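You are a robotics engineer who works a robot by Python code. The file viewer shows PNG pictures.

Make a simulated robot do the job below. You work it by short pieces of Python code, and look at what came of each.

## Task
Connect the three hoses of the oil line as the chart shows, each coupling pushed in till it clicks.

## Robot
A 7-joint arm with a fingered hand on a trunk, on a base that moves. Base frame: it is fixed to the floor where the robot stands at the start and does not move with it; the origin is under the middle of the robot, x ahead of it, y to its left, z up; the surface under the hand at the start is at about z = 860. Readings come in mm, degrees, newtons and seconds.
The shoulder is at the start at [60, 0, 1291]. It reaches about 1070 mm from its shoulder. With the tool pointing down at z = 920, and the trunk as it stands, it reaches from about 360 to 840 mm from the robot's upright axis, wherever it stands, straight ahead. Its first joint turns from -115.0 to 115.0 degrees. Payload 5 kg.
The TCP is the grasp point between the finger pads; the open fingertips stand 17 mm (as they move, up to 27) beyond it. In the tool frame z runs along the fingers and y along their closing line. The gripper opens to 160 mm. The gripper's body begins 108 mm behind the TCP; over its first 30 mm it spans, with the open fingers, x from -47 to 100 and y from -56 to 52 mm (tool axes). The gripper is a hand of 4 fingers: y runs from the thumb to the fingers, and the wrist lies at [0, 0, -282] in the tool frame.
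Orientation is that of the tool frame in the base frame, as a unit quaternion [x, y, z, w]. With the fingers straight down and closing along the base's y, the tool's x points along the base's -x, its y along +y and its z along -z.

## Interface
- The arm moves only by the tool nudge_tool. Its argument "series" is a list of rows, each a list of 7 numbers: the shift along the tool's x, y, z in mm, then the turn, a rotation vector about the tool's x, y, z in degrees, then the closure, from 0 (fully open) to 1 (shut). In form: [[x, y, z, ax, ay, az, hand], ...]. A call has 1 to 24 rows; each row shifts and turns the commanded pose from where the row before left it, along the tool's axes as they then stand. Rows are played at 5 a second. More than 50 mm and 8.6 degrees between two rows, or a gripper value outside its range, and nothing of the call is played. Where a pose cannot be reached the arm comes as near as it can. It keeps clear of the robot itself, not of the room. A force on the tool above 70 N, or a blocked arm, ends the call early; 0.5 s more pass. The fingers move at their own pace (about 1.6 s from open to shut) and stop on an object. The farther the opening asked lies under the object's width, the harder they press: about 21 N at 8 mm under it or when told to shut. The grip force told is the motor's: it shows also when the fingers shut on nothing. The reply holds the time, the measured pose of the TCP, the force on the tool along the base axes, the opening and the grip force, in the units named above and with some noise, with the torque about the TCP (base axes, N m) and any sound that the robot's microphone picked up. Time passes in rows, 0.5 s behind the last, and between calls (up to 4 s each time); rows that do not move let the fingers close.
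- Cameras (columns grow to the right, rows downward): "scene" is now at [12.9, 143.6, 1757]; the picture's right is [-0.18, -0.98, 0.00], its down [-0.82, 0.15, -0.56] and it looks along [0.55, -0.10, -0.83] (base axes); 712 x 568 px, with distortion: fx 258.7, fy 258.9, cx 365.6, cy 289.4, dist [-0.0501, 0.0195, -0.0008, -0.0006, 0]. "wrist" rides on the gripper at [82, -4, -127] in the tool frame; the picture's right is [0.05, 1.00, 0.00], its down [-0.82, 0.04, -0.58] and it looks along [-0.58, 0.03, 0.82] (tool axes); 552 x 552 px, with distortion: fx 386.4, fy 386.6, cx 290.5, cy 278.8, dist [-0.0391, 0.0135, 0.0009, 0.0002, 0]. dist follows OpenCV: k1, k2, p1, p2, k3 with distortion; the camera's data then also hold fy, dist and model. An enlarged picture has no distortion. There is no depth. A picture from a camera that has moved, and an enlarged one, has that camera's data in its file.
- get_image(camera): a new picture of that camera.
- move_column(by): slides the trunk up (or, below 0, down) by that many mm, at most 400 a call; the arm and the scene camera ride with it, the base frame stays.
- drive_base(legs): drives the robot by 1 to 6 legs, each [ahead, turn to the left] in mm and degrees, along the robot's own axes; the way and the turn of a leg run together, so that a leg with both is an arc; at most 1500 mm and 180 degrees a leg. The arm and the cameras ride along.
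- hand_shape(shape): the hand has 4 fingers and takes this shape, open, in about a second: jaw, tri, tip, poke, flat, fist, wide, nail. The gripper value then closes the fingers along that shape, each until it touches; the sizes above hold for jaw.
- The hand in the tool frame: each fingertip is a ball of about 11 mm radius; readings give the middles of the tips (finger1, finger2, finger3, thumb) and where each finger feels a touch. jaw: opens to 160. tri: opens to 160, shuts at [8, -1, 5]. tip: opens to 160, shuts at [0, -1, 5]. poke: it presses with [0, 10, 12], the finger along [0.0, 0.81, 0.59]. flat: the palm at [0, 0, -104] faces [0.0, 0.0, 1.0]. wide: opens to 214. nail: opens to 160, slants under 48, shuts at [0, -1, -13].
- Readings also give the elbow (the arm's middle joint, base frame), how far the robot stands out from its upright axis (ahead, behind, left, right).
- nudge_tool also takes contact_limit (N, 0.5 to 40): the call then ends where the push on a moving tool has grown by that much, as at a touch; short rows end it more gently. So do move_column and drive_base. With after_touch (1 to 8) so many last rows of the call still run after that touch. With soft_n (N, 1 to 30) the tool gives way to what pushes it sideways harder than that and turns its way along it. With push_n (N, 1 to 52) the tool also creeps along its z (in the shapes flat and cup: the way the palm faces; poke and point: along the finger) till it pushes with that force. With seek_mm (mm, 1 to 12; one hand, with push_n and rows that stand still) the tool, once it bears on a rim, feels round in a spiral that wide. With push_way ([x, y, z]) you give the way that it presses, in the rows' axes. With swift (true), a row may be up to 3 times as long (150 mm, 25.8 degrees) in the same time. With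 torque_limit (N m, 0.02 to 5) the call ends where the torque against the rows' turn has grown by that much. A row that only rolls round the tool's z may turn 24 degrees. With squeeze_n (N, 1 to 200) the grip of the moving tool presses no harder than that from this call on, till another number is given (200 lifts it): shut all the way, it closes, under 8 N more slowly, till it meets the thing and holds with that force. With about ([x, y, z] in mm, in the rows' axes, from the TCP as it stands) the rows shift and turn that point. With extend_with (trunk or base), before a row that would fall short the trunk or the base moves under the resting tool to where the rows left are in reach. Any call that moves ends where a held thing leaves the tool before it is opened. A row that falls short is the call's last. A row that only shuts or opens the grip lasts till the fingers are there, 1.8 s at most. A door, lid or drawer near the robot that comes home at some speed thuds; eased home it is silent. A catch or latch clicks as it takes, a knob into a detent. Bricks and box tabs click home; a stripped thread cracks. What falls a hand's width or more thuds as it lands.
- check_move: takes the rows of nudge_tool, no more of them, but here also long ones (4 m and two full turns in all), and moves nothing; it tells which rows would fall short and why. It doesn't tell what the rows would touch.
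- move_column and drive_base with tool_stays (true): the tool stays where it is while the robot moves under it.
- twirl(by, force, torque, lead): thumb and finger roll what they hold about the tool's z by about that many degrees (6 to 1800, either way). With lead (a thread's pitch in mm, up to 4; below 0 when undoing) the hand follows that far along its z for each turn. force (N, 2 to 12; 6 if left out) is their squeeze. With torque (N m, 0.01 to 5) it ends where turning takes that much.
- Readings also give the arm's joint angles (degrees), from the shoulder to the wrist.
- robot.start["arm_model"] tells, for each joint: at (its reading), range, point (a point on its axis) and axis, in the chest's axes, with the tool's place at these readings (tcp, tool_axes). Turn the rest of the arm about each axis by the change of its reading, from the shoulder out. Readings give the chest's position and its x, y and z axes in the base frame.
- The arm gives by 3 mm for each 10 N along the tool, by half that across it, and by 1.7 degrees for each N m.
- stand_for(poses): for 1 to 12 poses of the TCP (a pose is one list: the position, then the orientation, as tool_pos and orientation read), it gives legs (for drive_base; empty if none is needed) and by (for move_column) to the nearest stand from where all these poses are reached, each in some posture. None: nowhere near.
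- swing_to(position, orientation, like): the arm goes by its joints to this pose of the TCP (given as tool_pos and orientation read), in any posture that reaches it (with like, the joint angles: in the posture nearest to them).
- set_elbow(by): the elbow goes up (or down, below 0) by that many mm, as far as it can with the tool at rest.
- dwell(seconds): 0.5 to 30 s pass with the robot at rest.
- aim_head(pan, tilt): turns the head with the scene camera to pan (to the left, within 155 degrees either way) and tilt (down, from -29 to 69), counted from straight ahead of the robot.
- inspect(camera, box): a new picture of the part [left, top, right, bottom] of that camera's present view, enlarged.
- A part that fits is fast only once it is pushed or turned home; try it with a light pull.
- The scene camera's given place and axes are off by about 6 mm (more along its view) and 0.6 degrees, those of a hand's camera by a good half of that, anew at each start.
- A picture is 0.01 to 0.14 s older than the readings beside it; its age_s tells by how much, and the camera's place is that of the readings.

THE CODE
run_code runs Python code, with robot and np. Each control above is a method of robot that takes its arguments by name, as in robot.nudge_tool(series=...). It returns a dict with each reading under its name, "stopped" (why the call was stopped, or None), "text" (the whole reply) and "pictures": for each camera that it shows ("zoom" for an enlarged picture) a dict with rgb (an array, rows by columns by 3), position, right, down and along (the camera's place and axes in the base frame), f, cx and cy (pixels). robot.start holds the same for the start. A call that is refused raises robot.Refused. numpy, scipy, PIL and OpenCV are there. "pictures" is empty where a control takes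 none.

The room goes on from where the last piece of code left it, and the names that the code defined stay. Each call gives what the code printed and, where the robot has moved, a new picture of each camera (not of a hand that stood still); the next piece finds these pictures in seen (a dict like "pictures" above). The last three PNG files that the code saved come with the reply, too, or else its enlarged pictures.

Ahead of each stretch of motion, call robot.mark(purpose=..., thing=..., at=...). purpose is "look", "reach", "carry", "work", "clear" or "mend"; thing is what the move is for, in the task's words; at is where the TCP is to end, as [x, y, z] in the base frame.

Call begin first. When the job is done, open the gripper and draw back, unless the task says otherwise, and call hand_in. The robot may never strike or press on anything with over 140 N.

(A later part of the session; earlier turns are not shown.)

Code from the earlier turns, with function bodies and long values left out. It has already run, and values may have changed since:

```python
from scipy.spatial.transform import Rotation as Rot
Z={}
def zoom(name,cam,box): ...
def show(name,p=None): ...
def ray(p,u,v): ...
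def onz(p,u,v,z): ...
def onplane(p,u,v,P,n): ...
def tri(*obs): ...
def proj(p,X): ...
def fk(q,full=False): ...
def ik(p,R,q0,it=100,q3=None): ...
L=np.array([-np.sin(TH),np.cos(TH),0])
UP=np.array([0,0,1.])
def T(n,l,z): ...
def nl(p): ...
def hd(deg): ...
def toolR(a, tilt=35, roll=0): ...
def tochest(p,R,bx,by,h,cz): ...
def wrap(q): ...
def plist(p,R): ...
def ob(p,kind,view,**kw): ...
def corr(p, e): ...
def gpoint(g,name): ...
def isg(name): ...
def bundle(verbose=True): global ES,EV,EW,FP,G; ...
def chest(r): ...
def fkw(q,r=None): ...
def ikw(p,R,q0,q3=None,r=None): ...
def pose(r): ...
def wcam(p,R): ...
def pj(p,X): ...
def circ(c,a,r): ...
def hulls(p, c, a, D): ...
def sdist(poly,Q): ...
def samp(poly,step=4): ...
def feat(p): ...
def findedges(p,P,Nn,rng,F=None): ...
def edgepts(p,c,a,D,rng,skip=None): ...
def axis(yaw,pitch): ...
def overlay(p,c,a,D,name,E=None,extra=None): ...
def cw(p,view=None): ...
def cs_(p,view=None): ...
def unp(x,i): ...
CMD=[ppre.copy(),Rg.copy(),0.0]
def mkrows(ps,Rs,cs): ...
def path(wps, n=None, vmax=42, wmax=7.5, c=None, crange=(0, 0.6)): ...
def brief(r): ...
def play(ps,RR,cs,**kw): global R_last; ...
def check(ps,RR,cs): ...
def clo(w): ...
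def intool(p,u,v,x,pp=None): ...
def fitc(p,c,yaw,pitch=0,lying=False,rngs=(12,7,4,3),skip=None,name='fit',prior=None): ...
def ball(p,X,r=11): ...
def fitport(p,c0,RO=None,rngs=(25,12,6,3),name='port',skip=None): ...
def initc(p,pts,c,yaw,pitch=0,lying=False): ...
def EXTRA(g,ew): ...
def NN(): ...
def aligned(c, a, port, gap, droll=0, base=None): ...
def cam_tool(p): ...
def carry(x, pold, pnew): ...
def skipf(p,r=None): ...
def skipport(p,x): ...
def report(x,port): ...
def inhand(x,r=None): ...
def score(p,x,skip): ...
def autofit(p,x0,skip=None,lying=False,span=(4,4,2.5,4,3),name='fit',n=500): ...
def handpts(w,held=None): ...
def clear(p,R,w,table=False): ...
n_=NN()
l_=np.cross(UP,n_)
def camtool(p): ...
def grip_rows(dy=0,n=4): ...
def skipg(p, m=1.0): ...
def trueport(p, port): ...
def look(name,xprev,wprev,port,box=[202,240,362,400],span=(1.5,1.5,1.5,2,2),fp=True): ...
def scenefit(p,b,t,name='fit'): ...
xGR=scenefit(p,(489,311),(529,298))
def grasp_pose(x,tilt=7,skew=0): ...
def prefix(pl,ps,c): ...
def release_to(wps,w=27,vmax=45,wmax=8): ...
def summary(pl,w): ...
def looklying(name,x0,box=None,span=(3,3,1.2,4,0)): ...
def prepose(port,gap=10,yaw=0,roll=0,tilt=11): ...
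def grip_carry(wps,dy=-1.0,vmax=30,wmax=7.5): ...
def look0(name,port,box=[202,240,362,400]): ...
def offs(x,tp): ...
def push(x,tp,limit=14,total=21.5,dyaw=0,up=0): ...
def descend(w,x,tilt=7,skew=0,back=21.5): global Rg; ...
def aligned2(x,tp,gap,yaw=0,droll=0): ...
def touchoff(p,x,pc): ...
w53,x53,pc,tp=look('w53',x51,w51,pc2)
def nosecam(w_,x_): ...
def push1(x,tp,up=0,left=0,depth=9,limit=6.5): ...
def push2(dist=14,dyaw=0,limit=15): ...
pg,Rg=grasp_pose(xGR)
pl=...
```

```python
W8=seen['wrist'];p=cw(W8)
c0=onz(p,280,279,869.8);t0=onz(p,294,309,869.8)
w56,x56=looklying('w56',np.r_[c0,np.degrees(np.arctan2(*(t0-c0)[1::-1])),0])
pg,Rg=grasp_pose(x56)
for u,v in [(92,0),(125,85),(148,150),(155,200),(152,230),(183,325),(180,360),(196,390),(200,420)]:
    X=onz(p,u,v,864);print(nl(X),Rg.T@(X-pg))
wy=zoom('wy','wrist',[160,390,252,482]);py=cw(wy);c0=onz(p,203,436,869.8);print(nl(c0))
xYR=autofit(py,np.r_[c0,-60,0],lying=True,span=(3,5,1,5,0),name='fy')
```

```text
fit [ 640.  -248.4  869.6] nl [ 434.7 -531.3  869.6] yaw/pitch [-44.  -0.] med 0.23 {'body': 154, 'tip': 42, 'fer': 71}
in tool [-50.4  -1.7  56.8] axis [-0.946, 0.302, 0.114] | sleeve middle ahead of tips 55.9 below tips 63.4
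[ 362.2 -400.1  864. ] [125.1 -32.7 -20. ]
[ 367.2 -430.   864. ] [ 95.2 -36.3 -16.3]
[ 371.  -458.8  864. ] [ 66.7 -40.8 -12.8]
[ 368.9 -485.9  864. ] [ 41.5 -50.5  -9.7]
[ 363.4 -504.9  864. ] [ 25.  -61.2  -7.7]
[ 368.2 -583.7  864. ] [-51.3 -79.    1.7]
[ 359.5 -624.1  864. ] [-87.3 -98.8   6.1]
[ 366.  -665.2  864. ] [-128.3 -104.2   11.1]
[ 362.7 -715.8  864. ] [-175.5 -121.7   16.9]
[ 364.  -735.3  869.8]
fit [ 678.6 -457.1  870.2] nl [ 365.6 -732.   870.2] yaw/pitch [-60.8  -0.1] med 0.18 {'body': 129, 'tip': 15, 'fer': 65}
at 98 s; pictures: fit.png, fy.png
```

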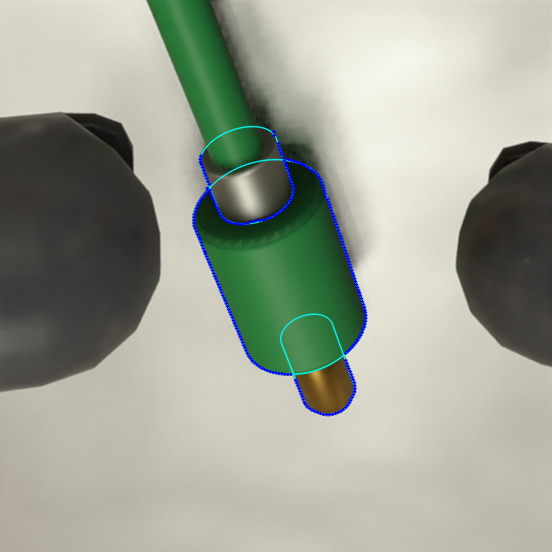

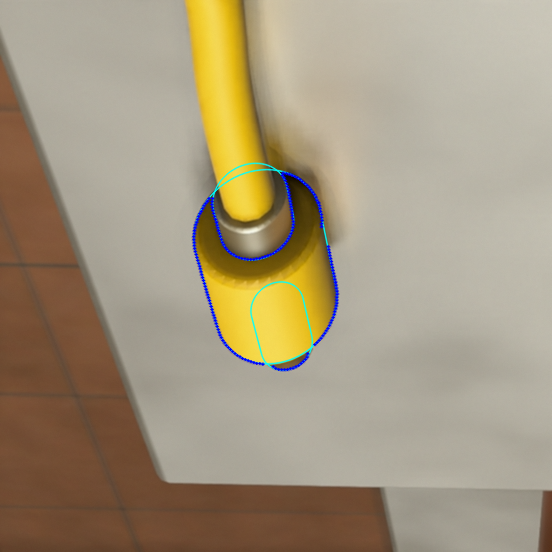

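```python
pg,Rg=grasp_pose(x56,skew=2)
r=play(*path([(pg+UP*17,Rg)],vmax=22,wmax=7))
w57,x57=looklying('w57',x56,span=(2,2,1,2,0))
r=descend(w57,x57,skew=2,back=22)
w58,x58=looklying('w58',x57,span=(1.5,1.5,1,2,0))
```

```text
t 99.1 stopped None | nl [ 435.2 -514.2  880.1] err [ 5.8 -2.   3.7] [-0.1  0.4  0.7] | F(nl) [-0.3  0.4  1. ] Tq [0.02, -0.01, -0.02] w 27.5 g 0.0
  tips [[30.2, 122.4, -12.3], [0.0, 24.2, -12.6], [-29.9, 125.1, -14.9], [0.6, -27.4, -13.6]] q [18.2, 45.2, -2.0, 123.1, -25.7, 7.8, -34.4]
  > joints allow a turn about the tool's z of: [310.0, -180.0]
fit [ 639.5 -248.7  870. ] nl [ 434.1 -531.4  870. ] yaw/pitch [-43.9  -0. ] med 0.28 {'body': 170, 'tip': 51, 'fer': 100}
in tool [-14.6  -6.7  12. ] axis [-0.992, -0.046, 0.119] | sleeve middle ahead of tips 18.0 below tips 23.1
t 101.3 stopped stopped in row 8: the force on the tool changed by as much as was asked; the commanded pose now lies on the row's line, as far along as the tool got | nl [ 428.1 -514.6  859.2] err [ 5.6 -4.1  6.9] [0.  0.1 0.5] | F(nl) [0.5 0.7 1. ] Tq [0.01, 0.04, 0.0] w 23.8 g 0.1
  tips [[29.5, 126.5, -16.3], [0.2, 21.9, -12.1], [-29.8, 120.4, -12.3], [0.7, -25.5, -14.1]] q [17.6, 48.0, -3.3, 122.9, -25.1, 4.6, -33.3]
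  > touch: [-, [6.2, 15.5, -1.3], -, -]
  > joints allow a turn about the tool's z of: [310.0, -180.0]
  > stopped in row 8: the force on the tool changed by as much as was asked; the commanded pose now lies on the row's line, as far along as the tool got
tip heights [11.3 10.9 14.5 12.9]
fit [ 639.2 -249.5  870.4] nl [ 433.5 -531.9  870.4] yaw/pitch [-43.6  -0.1] med 0.36 {'body': 219, 'tip': 46, 'fer': 103}
in tool [-19.3  -0.5  -9. ] axis [-0.992, -0.038, 0.122] | sleeve middle ahead of tips 20.1 below tips 1.7
at 101 s; pictures: scene, wrist, fit.png
```

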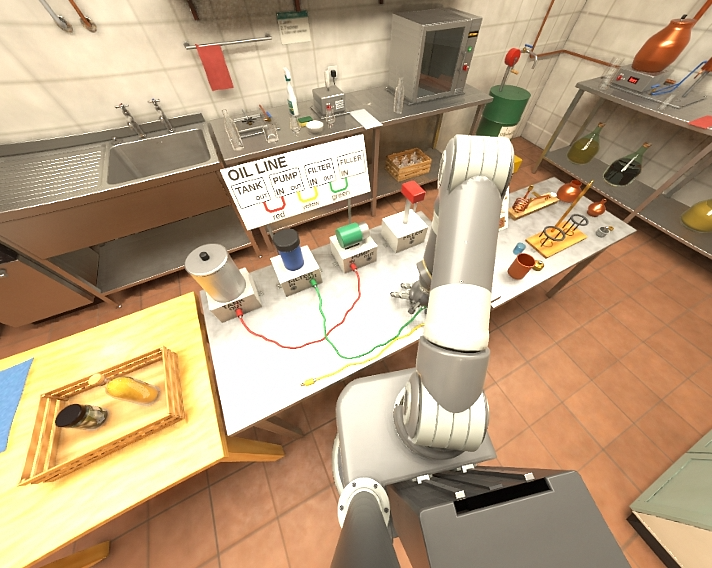

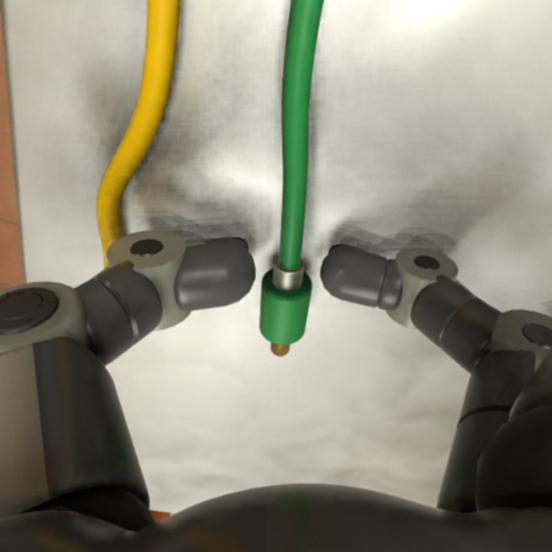

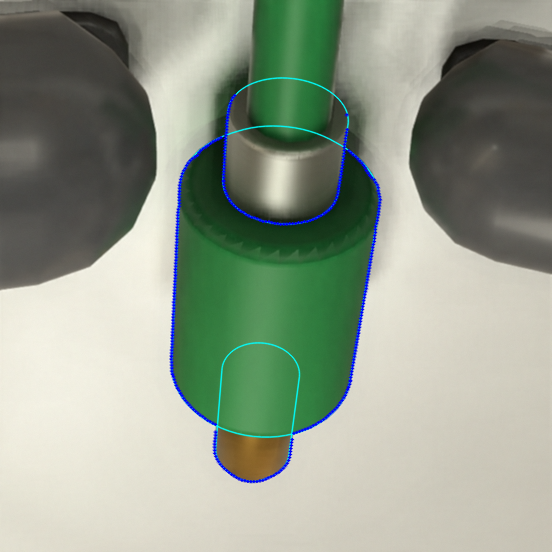

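```python
CMD[1]=Rot.from_euler('z',0.55,degrees=True).as_matrix()@CMD[1]
def grip_rows(dy=0,n=4,dx=0):
    a=-CMD[1][:,0].copy();a[2]=0
    p0=CMD[0]+CMD[1][:,1]*dy-a*dx
    return [p0+UP*0.06*i for i in range(n)]
def grip_carry(wps,dy=0,dx=0,vmax=30,wmax=7.5):
    g=grip_rows(dy,4,dx);R0=CMD[1].copy()
    save=[CMD[0].copy(),CMD[1].copy(),CMD[2]];CMD[0]=g[-1]+UP*6;CMD[2]=1.0
    pl=path([(g[-1]+UP*20,R0)]+wps,vmax=vmax,wmax=wmax,c=1.0);CMD[:]=save
    return prefix(pl,np.array(g+[g[-1]+UP*6]),1.0)
port=gpoint(G,'fillerIn')+l_*-1.2;ppi,Ri=prepose(port,12,0)
pl=grip_carry([(T(560,-620,905),toolR(hd(0),9)),(ppi,Ri)],dx=1.3,vmax=34)
summary(pl,2);print(robot.check_move(series=mkrows(*pl)[:24])['text'])
robot.mark(purpose='carry',thing='green hose coupling to FILLER IN',at=[float(v) for v in ppi])
r=play(*pl)
w59,x59,pc,tp=look0('w59',port);nosecam(w59,x59)
```

```text
16 rows; clearances [193.4, 193.4, 193.4, 193.4, 193.4, 192.9, 183.9, 167.1, 143.6, 114.9, 91.0, 74.2, 58.6, 43.6, 32.3, 26.9]
every row is in reach
fingertips at the last pose, as now bent (base frame): [[807.0, -146.0, 900.0], [884.0, -222.0, 902.0], [861.0, -121.0, 908.0], [907.0, -263.0, 904.0]]
t 105.0 stopped None | nl [ 661.9 -650.5  890.3] err [-0.1  1.3  0.3] [-0.1  0.1 -0.3] | F(nl) [-0.7  1.1 -1.3] Tq [-0.01, 0.03, 0.0] w 0.1 g 20.7
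  tips [[30.6, 93.4, 4.9], [0.1, 8.6, -11.9], [-30.0, 95.3, 4.3], [0.5, -13.8, -14.7]] q [40.8, 69.8, 32.8, 71.2, -48.8, 46.7, -121.4]
  > touch: [-, [-8.9, 7.0, -10.4], -, [-9.1, -7.8, -8.2]]
  > joints allow a turn about the tool's z of: [360.0, -50.0]
fit [ 912.4 -232.4  901.1] nl [ 679.7 -651.6  901.1] yaw/pitch [30.2  0.8] med 0.26 {'body': 86, 'tip': 35, 'fer': 0}
in tool [-19.5  -1.   -7.2] axis [-0.984, 0.02, 0.174] | sleeve middle ahead of tips 20.6 below tips 2.5
port [ 952.  -212.5  899.9] nl [ 724.  -653.7  899.9] shift [-2.9 -0.8  1.6] R 12.76 med 0.01 109
nose rel port (ahead,left,up) [-11.29, 2.45, -0.53] yaw err 0.87 pitch 0.84
nose in cam [-3.75, 32.17, 178.24] mid [-2.95, 11.4, 157.29]
at 105 s; pictures: scene, wrist, fit.png, port.png, w59.png
```

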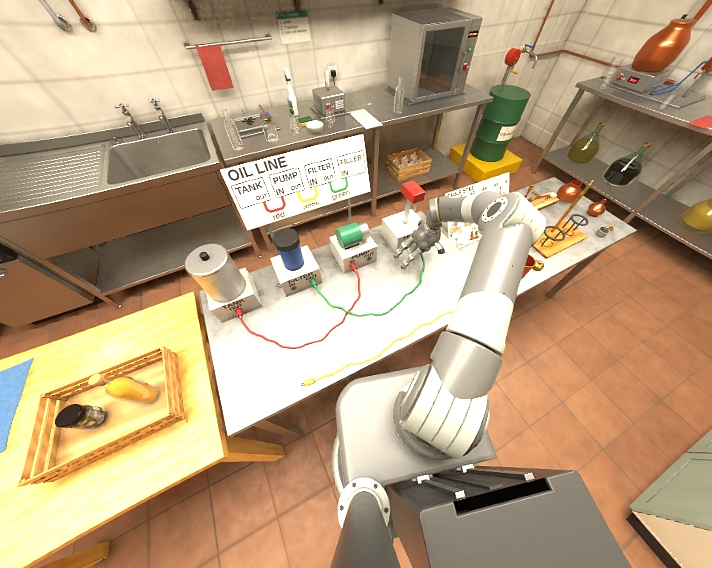

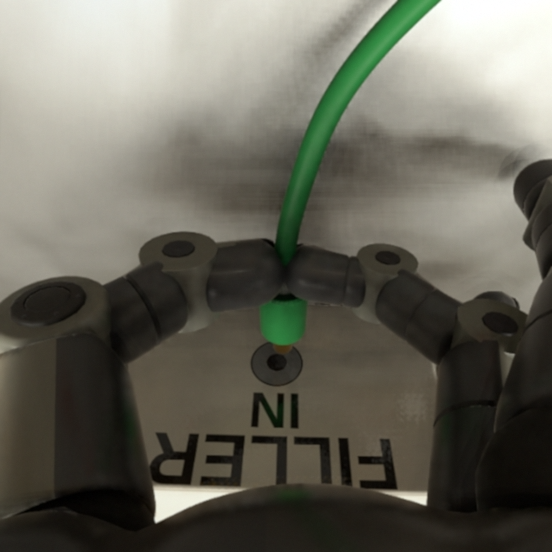

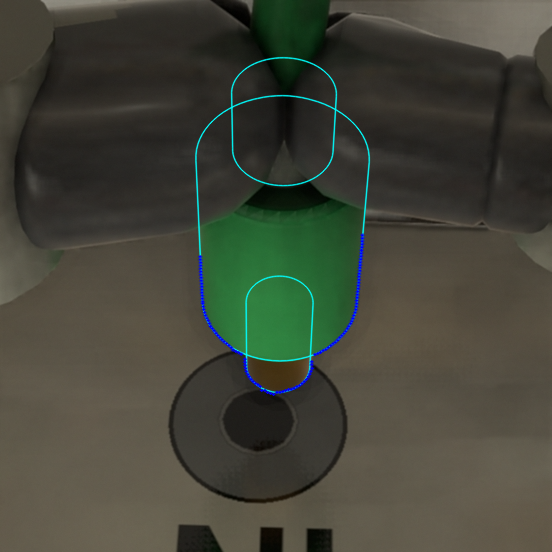

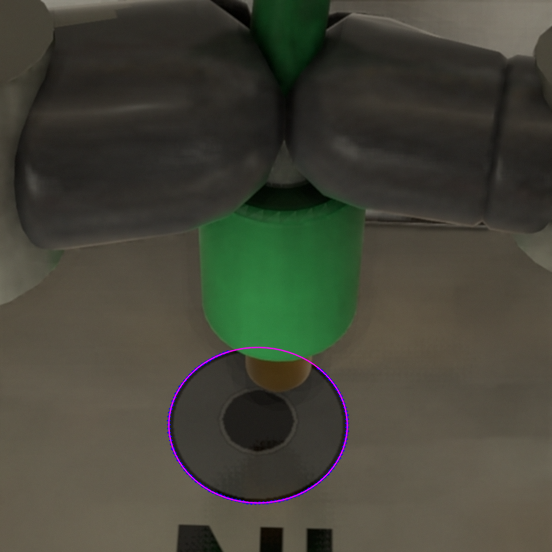

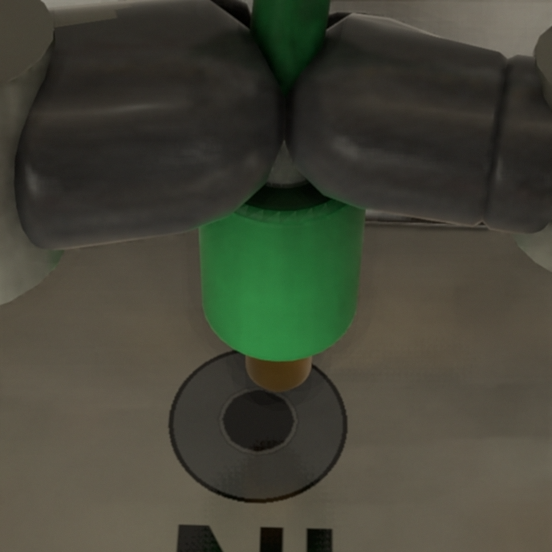

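```python
pa,Ra=aligned2(x59,tp,2.5,yaw=0.8)
robot.mark(purpose='work',thing='green hose coupling into FILLER IN',at=[float(v) for v in pa+n_*18])
r=play(*path([(pa,Ra)],n=3))
w60,x60,pc,tp=look('w60',x59,w59,pc);nosecam(w60,x60);touchoff(cw(w60),x60,pc)
print(clear(CMD[0]+n_*19,CMD[1],2))
```

```text
t 105.9 stopped None | nl [ 670.5 -652.3  891.7] err [-0.1  1.9  0.4] [-0.3  0.1 -0.2] | F(nl) [-0.9 -0.1 -0.9] Tq [-0.02, 0.0, 0.0] w 0.1 g 20.7
  tips [[30.6, 93.4, 4.9], [0.1, 8.6, -11.9], [-30.0, 95.3, 4.3], [0.5, -13.8, -14.7]] q [39.3, 70.8, 32.6, 67.8, -49.0, 49.9, -122.9]
  > touch: [-, [-8.6, 6.3, -11.0], -, [-8.7, -7.9, -7.6]]
  > joints allow a turn about the tool's z of: [350.0, -50.0]
fit [ 920.9 -228.2  901.1] nl [ 689.1 -652.1  901.1] yaw/pitch [30.3 -0.1] med 0.19 {'body': 85, 'tip': 35, 'fer': 0}
in tool [-19.9   0.3  -6.1] axis [-0.985, 0.021, 0.174] | sleeve middle ahead of tips 21.2 below tips 3.6
port [ 951.4 -210.9  897.9] nl [ 724.2 -652.1  897.9] shift [ 0.3  1.7 -2. ] R 12.76 med 0.05 93
nose rel port (ahead,left,up) [-2.12, 0.41, 0.82] yaw err 0.92 pitch -0.1
nose in cam [-3.73, 32.36, 178.38] mid [-2.97, 11.58, 157.44]
if touching: left, up 0.45 -0.65
(1.6, 'filler', 'f31')
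at 106 s; pictures: scene, wrist, fit.png, port.png, w60.png
```

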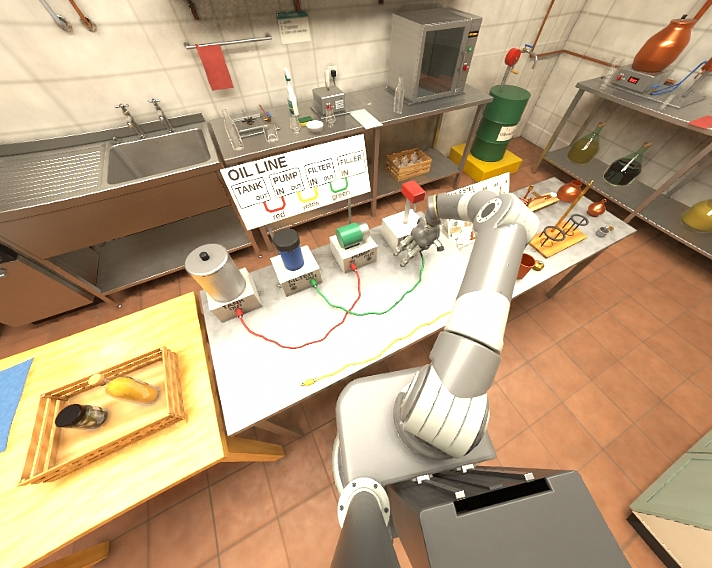

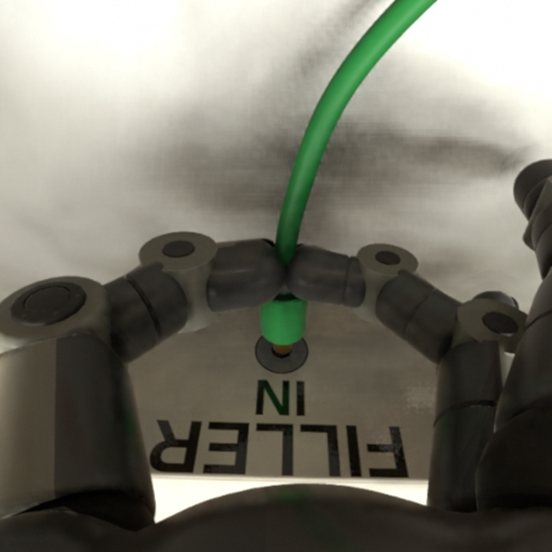

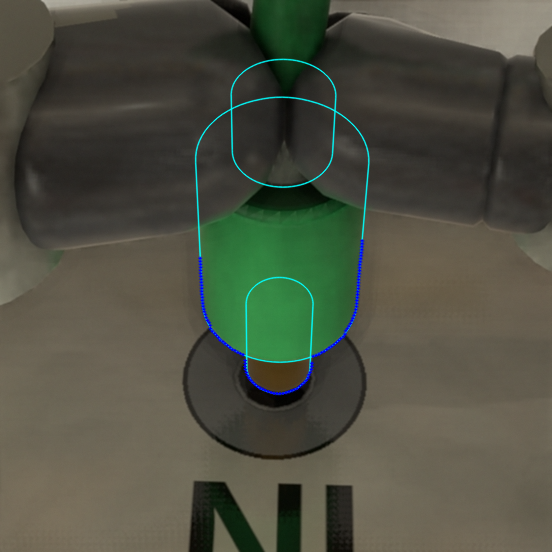

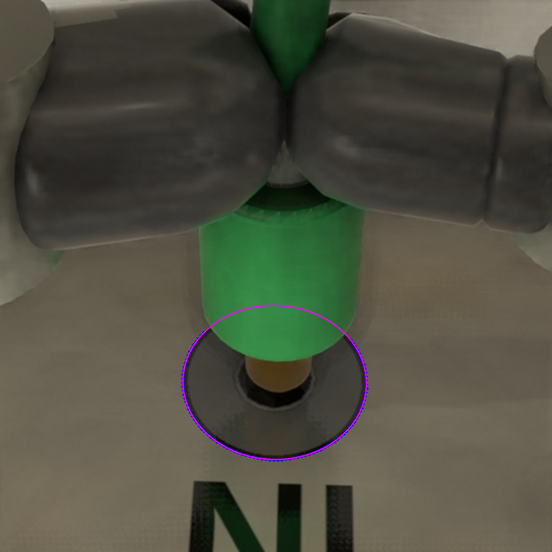

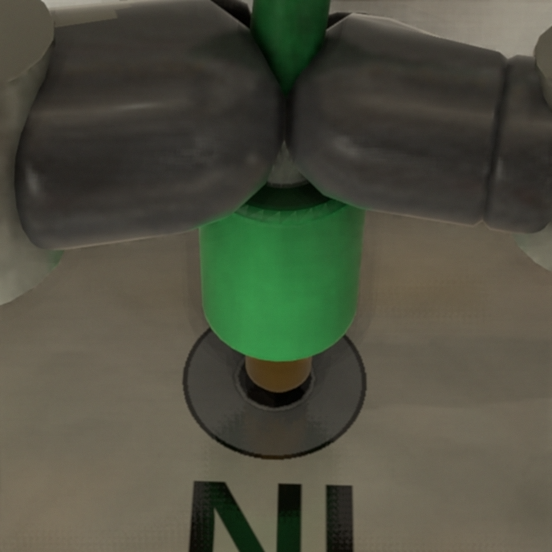

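```python
r=push1(x60,tp,up=-0.15,depth=9.5)
if not r['stopped'] and nl(np.array(r['contact_force']))[0]>-5.5:
    r=push2(dist=14.5,dyaw=1.5)
zoom('w61','wrist',[202,240,362,400]);show('w61')
```

```text
t 107.8 stopped stopped in row 7: the force on the tool changed by as much as was asked; the commanded pose now lies on the row's line, as far along as the tool got | nl [ 674.9 -654.4  890. ] err [-7.4  0.2 -0.3] [-0.1  0.2 -0.4] | F(nl) [-3.7 -0.8  0.3] Tq [0.0, -0.02, -0.03] w 0.1 g 21.2
  tips [[30.6, 93.4, 4.9], [0.1, 8.6, -11.9], [-30.0, 95.3, 4.3], [0.5, -13.8, -14.7]] q [38.8, 71.6, 32.5, 66.3, -48.9, 50.5, -123.3]
  > touch: [-, [-8.9, 6.7, -10.5], -, [-8.2, -7.7, -4.8]]
  > joints allow a turn about the tool's z of: [350.0, -50.0]
  > stopped in row 7: the force on the tool changed by as much as was asked; the commanded pose now lies on the row's line, as far along as the tool got
at 108 s; pictures: scene, wrist, w61.png
```

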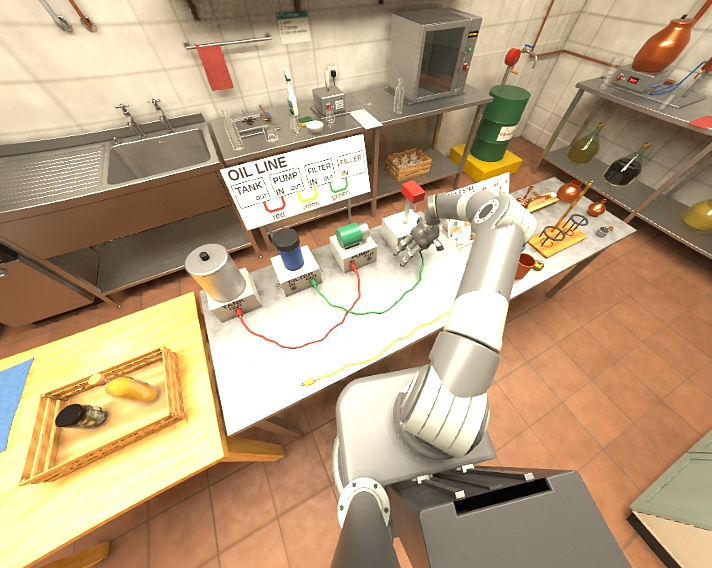

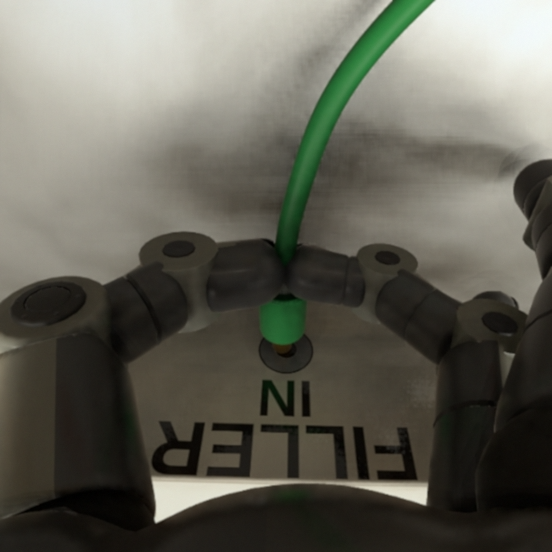

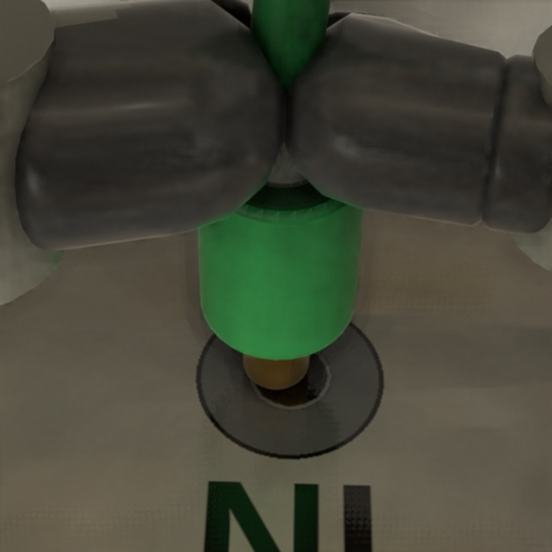

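```python
w61=Z['w61'];p=cw(w61)
x61=autofit(p,carry(x60,cw(w60),p),skipf(p),span=(2,2,2,3,3),n=250,name=None);inhand(x61)
pc2,_=fitport(p,pc,RO=12.76,rngs=(16,8,3),skip=skipport(p,x61),name=None);tp2=trueport(p,pc2);report(x61,tp2);touchoff(p,x61,pc2);nosecam(w61,x61)
print(nl(camtool(w59)[0]),nl(camtool(w60)[0]),nl(camtool(w61)[0]))
g,le,u=offs(x61,tp2);p0=CMD[0].copy()
r=play(np.array([p0-n_*2.5,p0-n_*3.5-l_*le*0.75-UP*u*0.75]),np.array([CMD[1]]*2),[1.0]*2)
w62,x62,pc,tp=look('w62',x60,w60,pc2);nosecam(w62,x62);touchoff(cw(w62),x62,pc)
```

```text
fit [ 926.8 -228.3  899.9] nl [ 694.3 -655.1  899.9] yaw/pitch [30.  -0.8] med 0.22 {'body': 89, 'tip': 34, 'fer': 2}
in tool [-20.8  -0.5  -6.4] axis [-0.982, 0.019, 0.187] | sleeve middle ahead of tips 22.1 below tips 2.8
port [ 953.4 -210.7  898.6] nl [ 726.1 -652.9  898.6] shift [ 1.8 -0.8  0.7] R 12.76 med 0.04 96
nose rel port (ahead,left,up) [1.21, -1.89, -1.5] yaw err 0.66 pitch -0.85
if touching: left, up -1.94 -0.68
nose in cam [-4.02, 31.99, 178.49] mid [-3.13, 11.49, 157.28]
[ 660.9 -650.4  889.9] [ 669.9 -650.9  890.2] [ 675.2 -653.7  889. ]
t 108.6 stopped None | nl [ 672.2 -651.1  891.6] err [0.8 1.8 0.5] [-0.2  0.2 -0.2] | F(nl) [-0.6  0.6 -0.3] Tq [0.05, -0.02, -0.01] w 0.1 g 20.3
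  tips [[30.6, 93.4, 4.9], [0.1, 8.6, -11.9], [-30.0, 95.3, 4.3], [0.5, -13.8, -14.7]] q [39.1, 71.0, 32.5, 67.5, -48.9, 49.9, -122.9]
  > touch: [-, [-9.2, 5.8, -11.4], -, [-8.8, -8.5, -9.2]]
  > joints allow a turn about the tool's z of: [350.0, -50.0]
fit [ 922.8 -227.7  901.3] nl [ 691.  -652.5  901.3] yaw/pitch [30.3 -0.2] med 0.23 {'body': 86, 'tip': 35, 'fer': 0}
in tool [-20.2  -1.3  -6.3] axis [-0.984, 0.022, 0.176] | sleeve middle ahead of tips 21.4 below tips 3.2
port [ 952.1 -210.5  898.7] nl [ 725.  -652.1  898.7] shift [-1.1  0.8  0.1] R 12.76 med 0.02 93
nose rel port (ahead,left,up) [-0.99, 0.01, 0.1] yaw err 0.98 pitch -0.19
nose in cam [-3.84, 32.3, 178.53] mid [-3.05, 11.55, 157.55]
if touching: left, up 0.02 -0.59
at 109 s; pictures: scene, wrist, fit.png, port.png, w62.png
```

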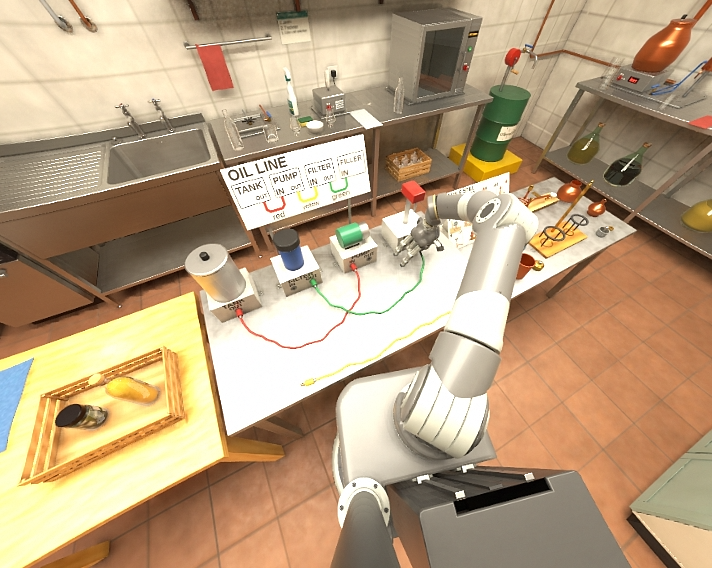

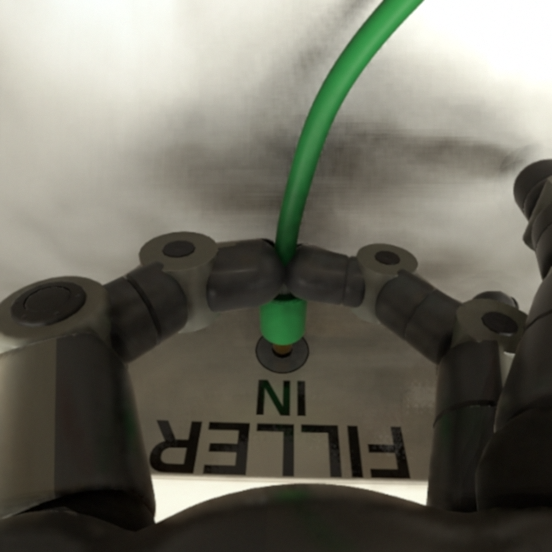

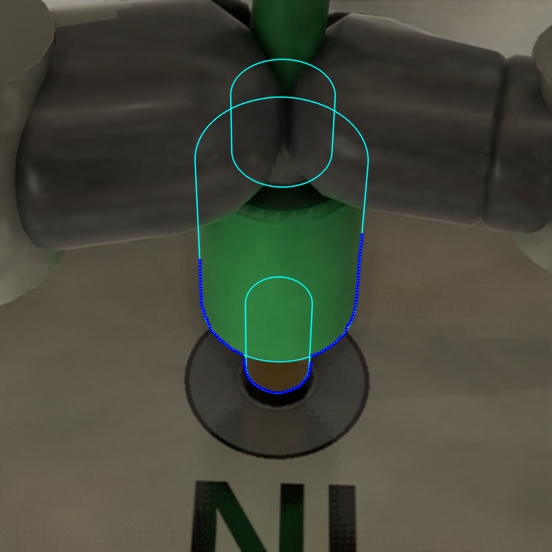

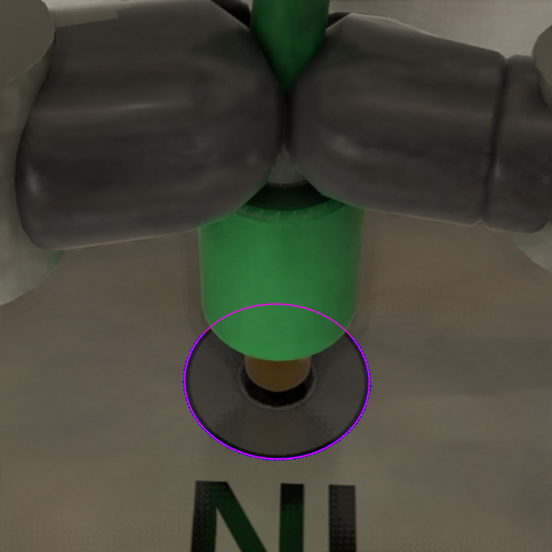

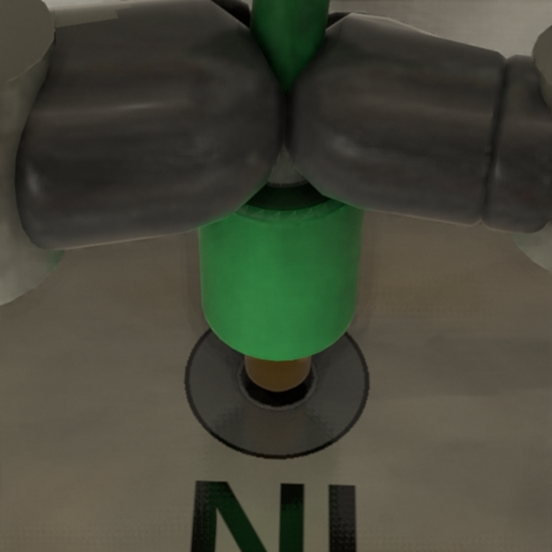

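```python
p0=CMD[0].copy()
ps=[p0+n_*d+l_*0.6*min(1,d)+UP*0.3*min(1,d) for d in (0.9,1.8,2.6,3.2)]
r=play(np.array(ps),np.array([CMD[1]]*4),[1.0]*4)
w63,x63,pc,tp=look('w63',x62,w62,pc);nosecam(w63,x63);touchoff(cw(w63),x63,pc)
```

```text
t 109.7 stopped None | nl [ 673.8 -651.3  893.1] err [-0.8  1.   1.7] [-0.2  0.2 -0.2] | F(nl) [ 0.3  0.6 -0.8] Tq [0.02, -0.01, 0.01] w 0.1 g 21.2
  tips [[30.6, 93.4, 4.9], [0.1, 8.6, -11.9], [-30.0, 95.3, 4.3], [0.5, -13.8, -14.7]] q [38.8, 71.0, 32.5, 67.1, -48.8, 50.2, -123.0]
  > touch: [-, [-9.0, 6.8, -11.7], -, [-8.8, -9.5, -10.4]]
  > joints allow a turn about the tool's z of: [350.0, -50.0]
fit [ 926.  -225.9  902.7] nl [ 694.7 -652.6  902.7] yaw/pitch [30.4 -0.7] med 0.23 {'body': 95, 'tip': 34, 'fer': 5}
in tool [-22.2  -1.1  -5.9] axis [-0.983, 0.023, 0.184] | sleeve middle ahead of tips 23.6 below tips 3.2
port [ 953.9 -210.7  898.6] nl [ 726.5 -653.1  898.6] shift [ 1.5 -1.  -0.1] R 12.76 med 0.01 89
nose rel port (ahead,left,up) [1.21, 0.97, 1.31] yaw err 1.01 pitch -0.65
nose in cam [-3.78, 32.09, 178.09] mid [-3.05, 11.52, 156.94]
if touching: left, up 0.98 2.19
at 110 s; pictures: scene, wrist, fit.png, port.png, w63.png
```

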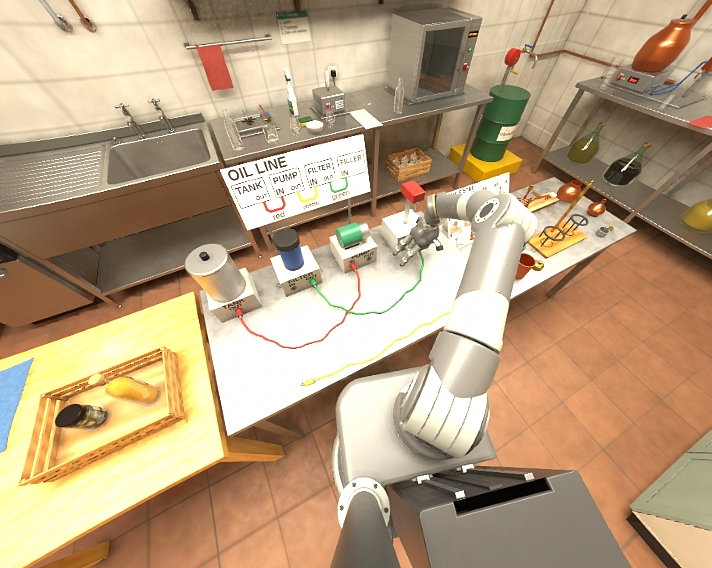

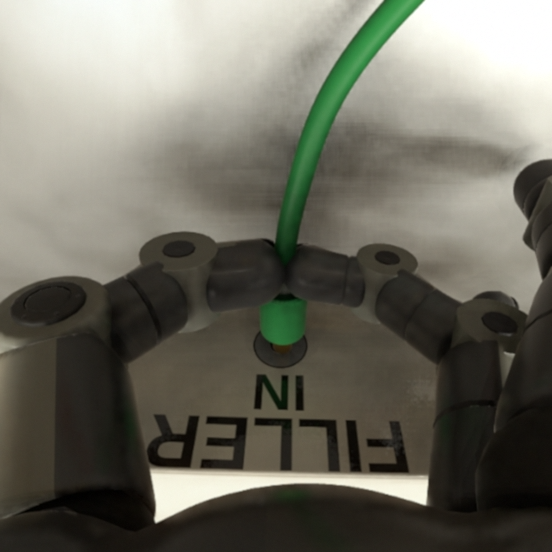

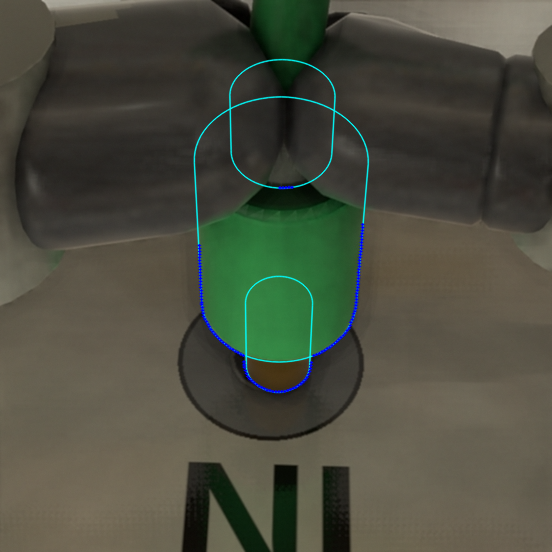

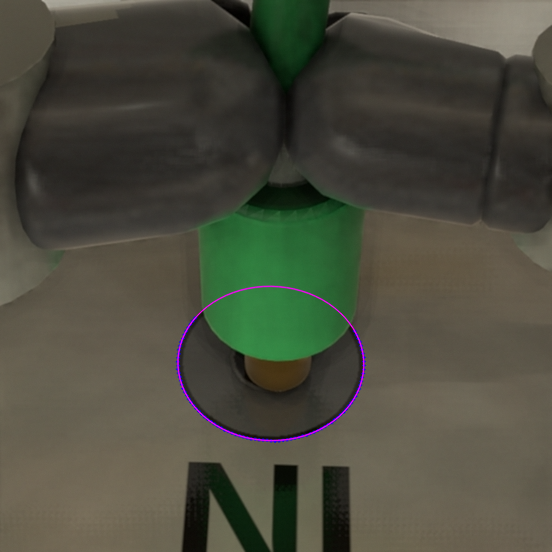

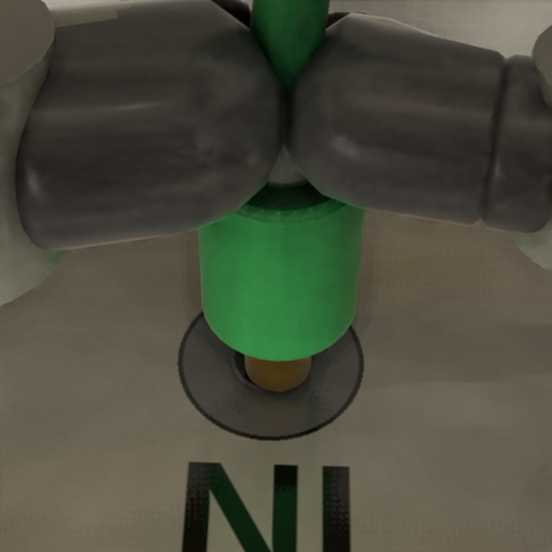

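```python
p0=CMD[0].copy()
r=play(np.array([p0-l_*0.9-UP*1.1-n_*0.3]),np.array([CMD[1]]),[1.0])
w64,x64,pc,tp=look('w64',x63,w63,pc);nosecam(w64,x64);touchoff(cw(w64),x64,pc)
```

```text
t 110.3 stopped None | nl [ 673.6 -652.3  891.6] err [-0.6  1.   1.3] [-0.2  0.2 -0.2] | F(nl) [-0.1 -0.8 -0.5] Tq [0.0, -0.01, 0.0] w 0.1 g 21.5
  tips [[30.6, 93.4, 4.9], [0.1, 8.6, -11.9], [-30.0, 95.3, 4.3], [0.5, -13.8, -14.7]] q [38.8, 71.3, 32.5, 66.8, -48.8, 50.2, -123.2]
  > touch: [-, [-8.6, 6.4, -12.1], -, [-8.4, -9.6, -10.1]]
  > joints allow a turn about the tool's z of: [350.0, -50.0]
fit [ 925.2 -227.6  902.1] nl [ 693.2 -653.7  902.1] yaw/pitch [30.3 -0.4] med 0.18 {'body': 93, 'tip': 35, 'fer': 4}
in tool [-21.1  -1.2  -6.9] axis [-0.984, 0.021, 0.179] | sleeve middle ahead of tips 22.2 below tips 2.4
port [ 952.6 -210.9  899.7] nl [ 725.3 -652.6  899.7] shift [-1.2  0.5  1.1] R 12.76 med 0.02 93
nose rel port (ahead,left,up) [0.95, -0.58, -0.22] yaw err 0.9 pitch -0.4
nose in cam [-3.8, 32.2, 178.35] mid [-3.05, 11.54, 157.29]
if touching: left, up -0.61 0.44
at 110 s; pictures: scene, wrist, fit.png, port.png, w64.png
```

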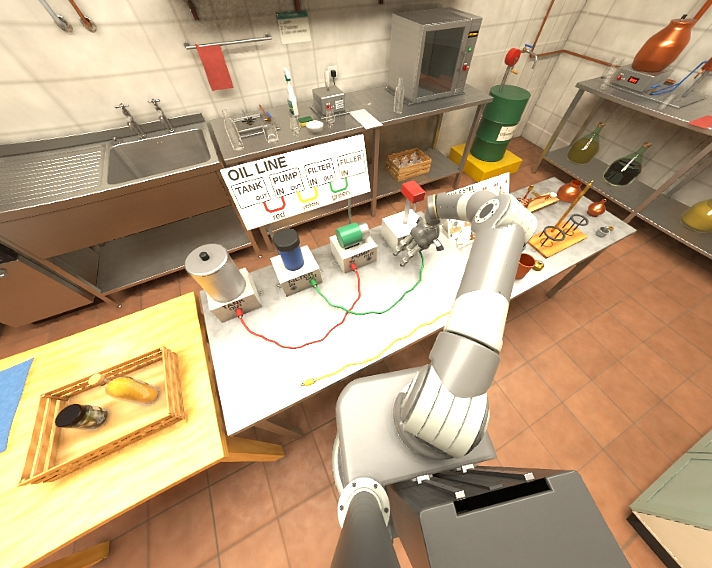

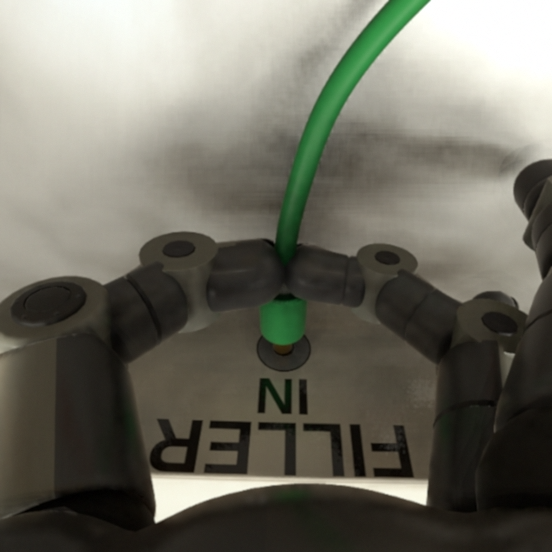

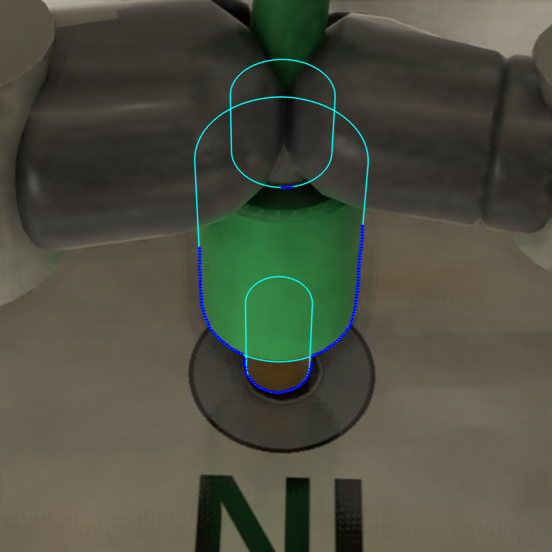

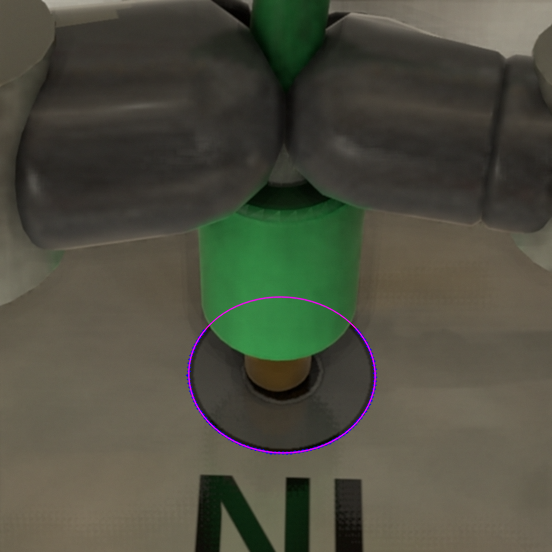

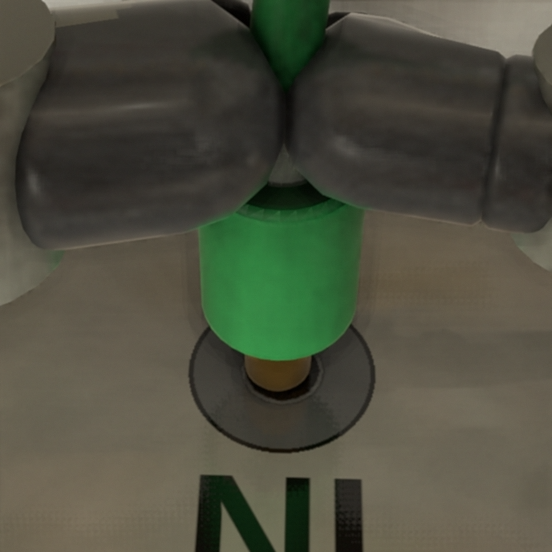

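```python
def enter(x,tp,depth=8.5,limit=6.5,gain=1.0,up=0):
    g,le,u=offs(x,tp);p0=CMD[0]-l_*le*gain-UP*(u-up)*gain;R0=CMD[1].copy()
    g=min(g-1.1,0);ds=[0.3]+[-g+v for v in (1.0,2.2,4,6.2) if v<depth]+[-g+depth]
    r=play(np.array([p0+n_*d for d in ds]),np.array([R0]*len(ds)),[1.0]*len(ds),contact_limit=limit)
    CMD[1]=R0;return r
r=enter(x64,tp)
if not r['stopped'] and nl(np.array(r['contact_force']))[0]>-5.5:
    r=push2(dist=14.5,dyaw=1.5)
zoom('w65','wrist',[202,240,362,400]);show('w65')
```

```text
t 111.8 stopped None | nl [ 679.6 -652.1  888.8] err [-3.3  0.6 -1.7] [-0.3  0.3 -0.5] | F(nl) [-4.3  0.6 -0.4] Tq [0.0, -0.01, -0.04] w 0.1 g 20.5
  tips [[30.6, 93.4, 4.9], [0.1, 8.6, -11.9], [-30.0, 95.3, 4.3], [0.5, -13.8, -14.7]] q [38.0, 72.0, 32.4, 65.0, -48.8, 51.2, -123.6]
  > touch: [-, [-9.6, 6.2, -11.1], -, [-7.6, -7.5, -7.0]]
  > joints allow a turn about the tool's z of: [350.0, -50.0]
t 113.4 stopped None | nl [ 691.3 -652.6  889.9] err [-6.1  0.1 -0.6] [-0.2  0.2 -0.4] | F(nl) [-17.6   0.9  -0.3] Tq [0.05, -0.07, -0.09] w 0.1 g 21.2
  tips [[30.6, 93.4, 4.9], [0.1, 8.6, -11.9], [-30.0, 95.3, 4.3], [0.5, -13.8, -14.7]] q [36.8, 73.6, 32.7, 61.6, -48.9, 53.4, -126.4]
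  > touch: [-, [-8.5, 6.9, -11.2], -, [-7.7, -5.7, -3.5]]
  > joints allow a turn about the tool's z of: [350.0, -50.0]
  > heard: snap
at 113 s; pictures: scene, wrist, w65.png
```

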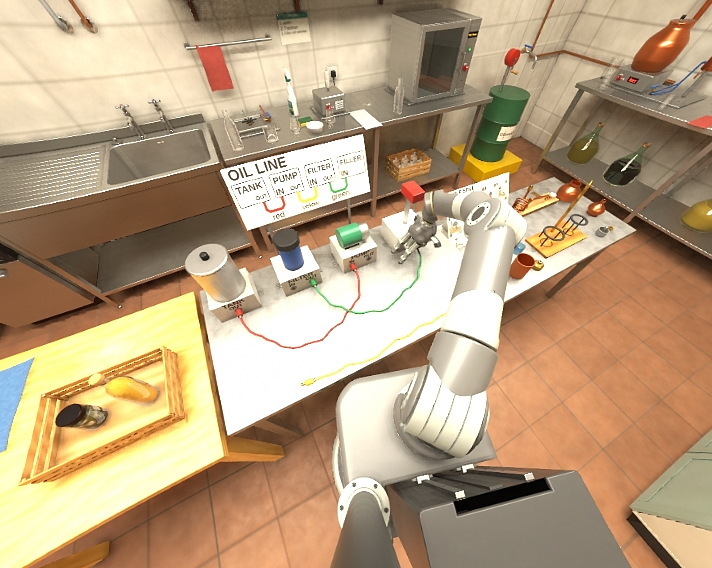

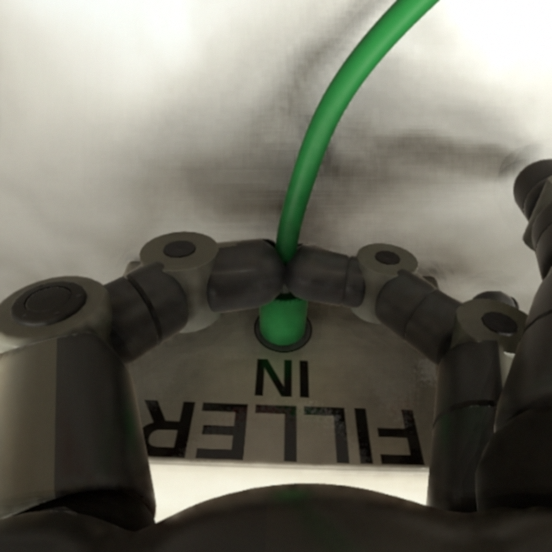

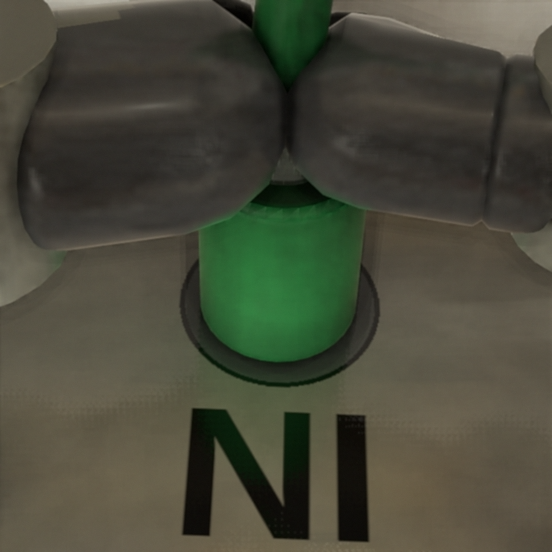

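```python
def release_to(wps,w=27,vmax=45,wmax=8,unload=0):
    save=[CMD[0].copy(),CMD[1].copy(),CMD[2]]
    first=[CMD[0]-NN()*(0.3+unload),CMD[0]-NN()*(2+unload)+UP*4]
    CMD[0]=first[-1];CMD[2]=clo(w);pl=path(wps,vmax=vmax,wmax=wmax);CMD[:]=save
    return prefix(pl,np.array(first),clo(w))
CMD[1]=Rot.from_euler('z',-0.35,degrees=True).as_matrix()@CMD[1]
pg,Rg=grasp_pose(xYR,skew=3)
pl=release_to([(CMD[0]-n_*42+UP*45,toolR(hd(27),9)),(T(500,-690,940),toolR(hd(-20),8)),(pg+UP*24,Rg)],unload=6)
summary(pl,27);print(robot.check_move(series=mkrows(*pl)[:24])['text'])
robot.mark(purpose='reach',thing='yellow hose, right coupling',at=[float(v) for v in pg])
r=play(*pl)
w66,x66=looklying('w66',xYR)
```

```text
15 rows; clearances [6.9, 8.9, 26.8, 45.9, 50.6, 55.0, 65.1, 78.7, 94.8, 113.8, 135.6, 160.2, 187.7, 211.7, 224.5]
every row is in reach
fingertips at the last pose, as now bent (base frame): [[734.0, -365.0, 876.0], [676.0, -434.0, 897.0], [767.0, -414.0, 883.0], [658.0, -446.0, 899.0]]
t 117.0 stopped None | nl [ 367.6 -712.8  883.5] err [ 1.5 -0.6  0.1] [-0.2  0.   0.3] | F(nl) [0.8 0.1 0.6] Tq [0.0, 0.0, -0.03] w 27.1 g 0.0
  tips [[29.7, 125.0, -14.7], [-0.2, 23.7, -10.7], [-30.1, 122.8, -12.6], [-0.3, -25.4, -14.2]] q [45.9, 51.4, 5.5, 103.6, -28.6, 23.4, -48.0]
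  > joints allow a turn about the tool's z of: [300.0, -150.0]
fit [ 678.2 -462.6  870.1] nl [ 362.5 -736.5  870.1] yaw/pitch [-60.6   0.3] med 0.2 {'body': 139, 'tip': 50, 'fer': 87}
in tool [-21.6  -6.3  16.2] axis [-0.991, -0.054, 0.12] | sleeve middle ahead of tips 24.9 below tips 25.9
at 117 s; pictures: scene, wrist, fit.png
```

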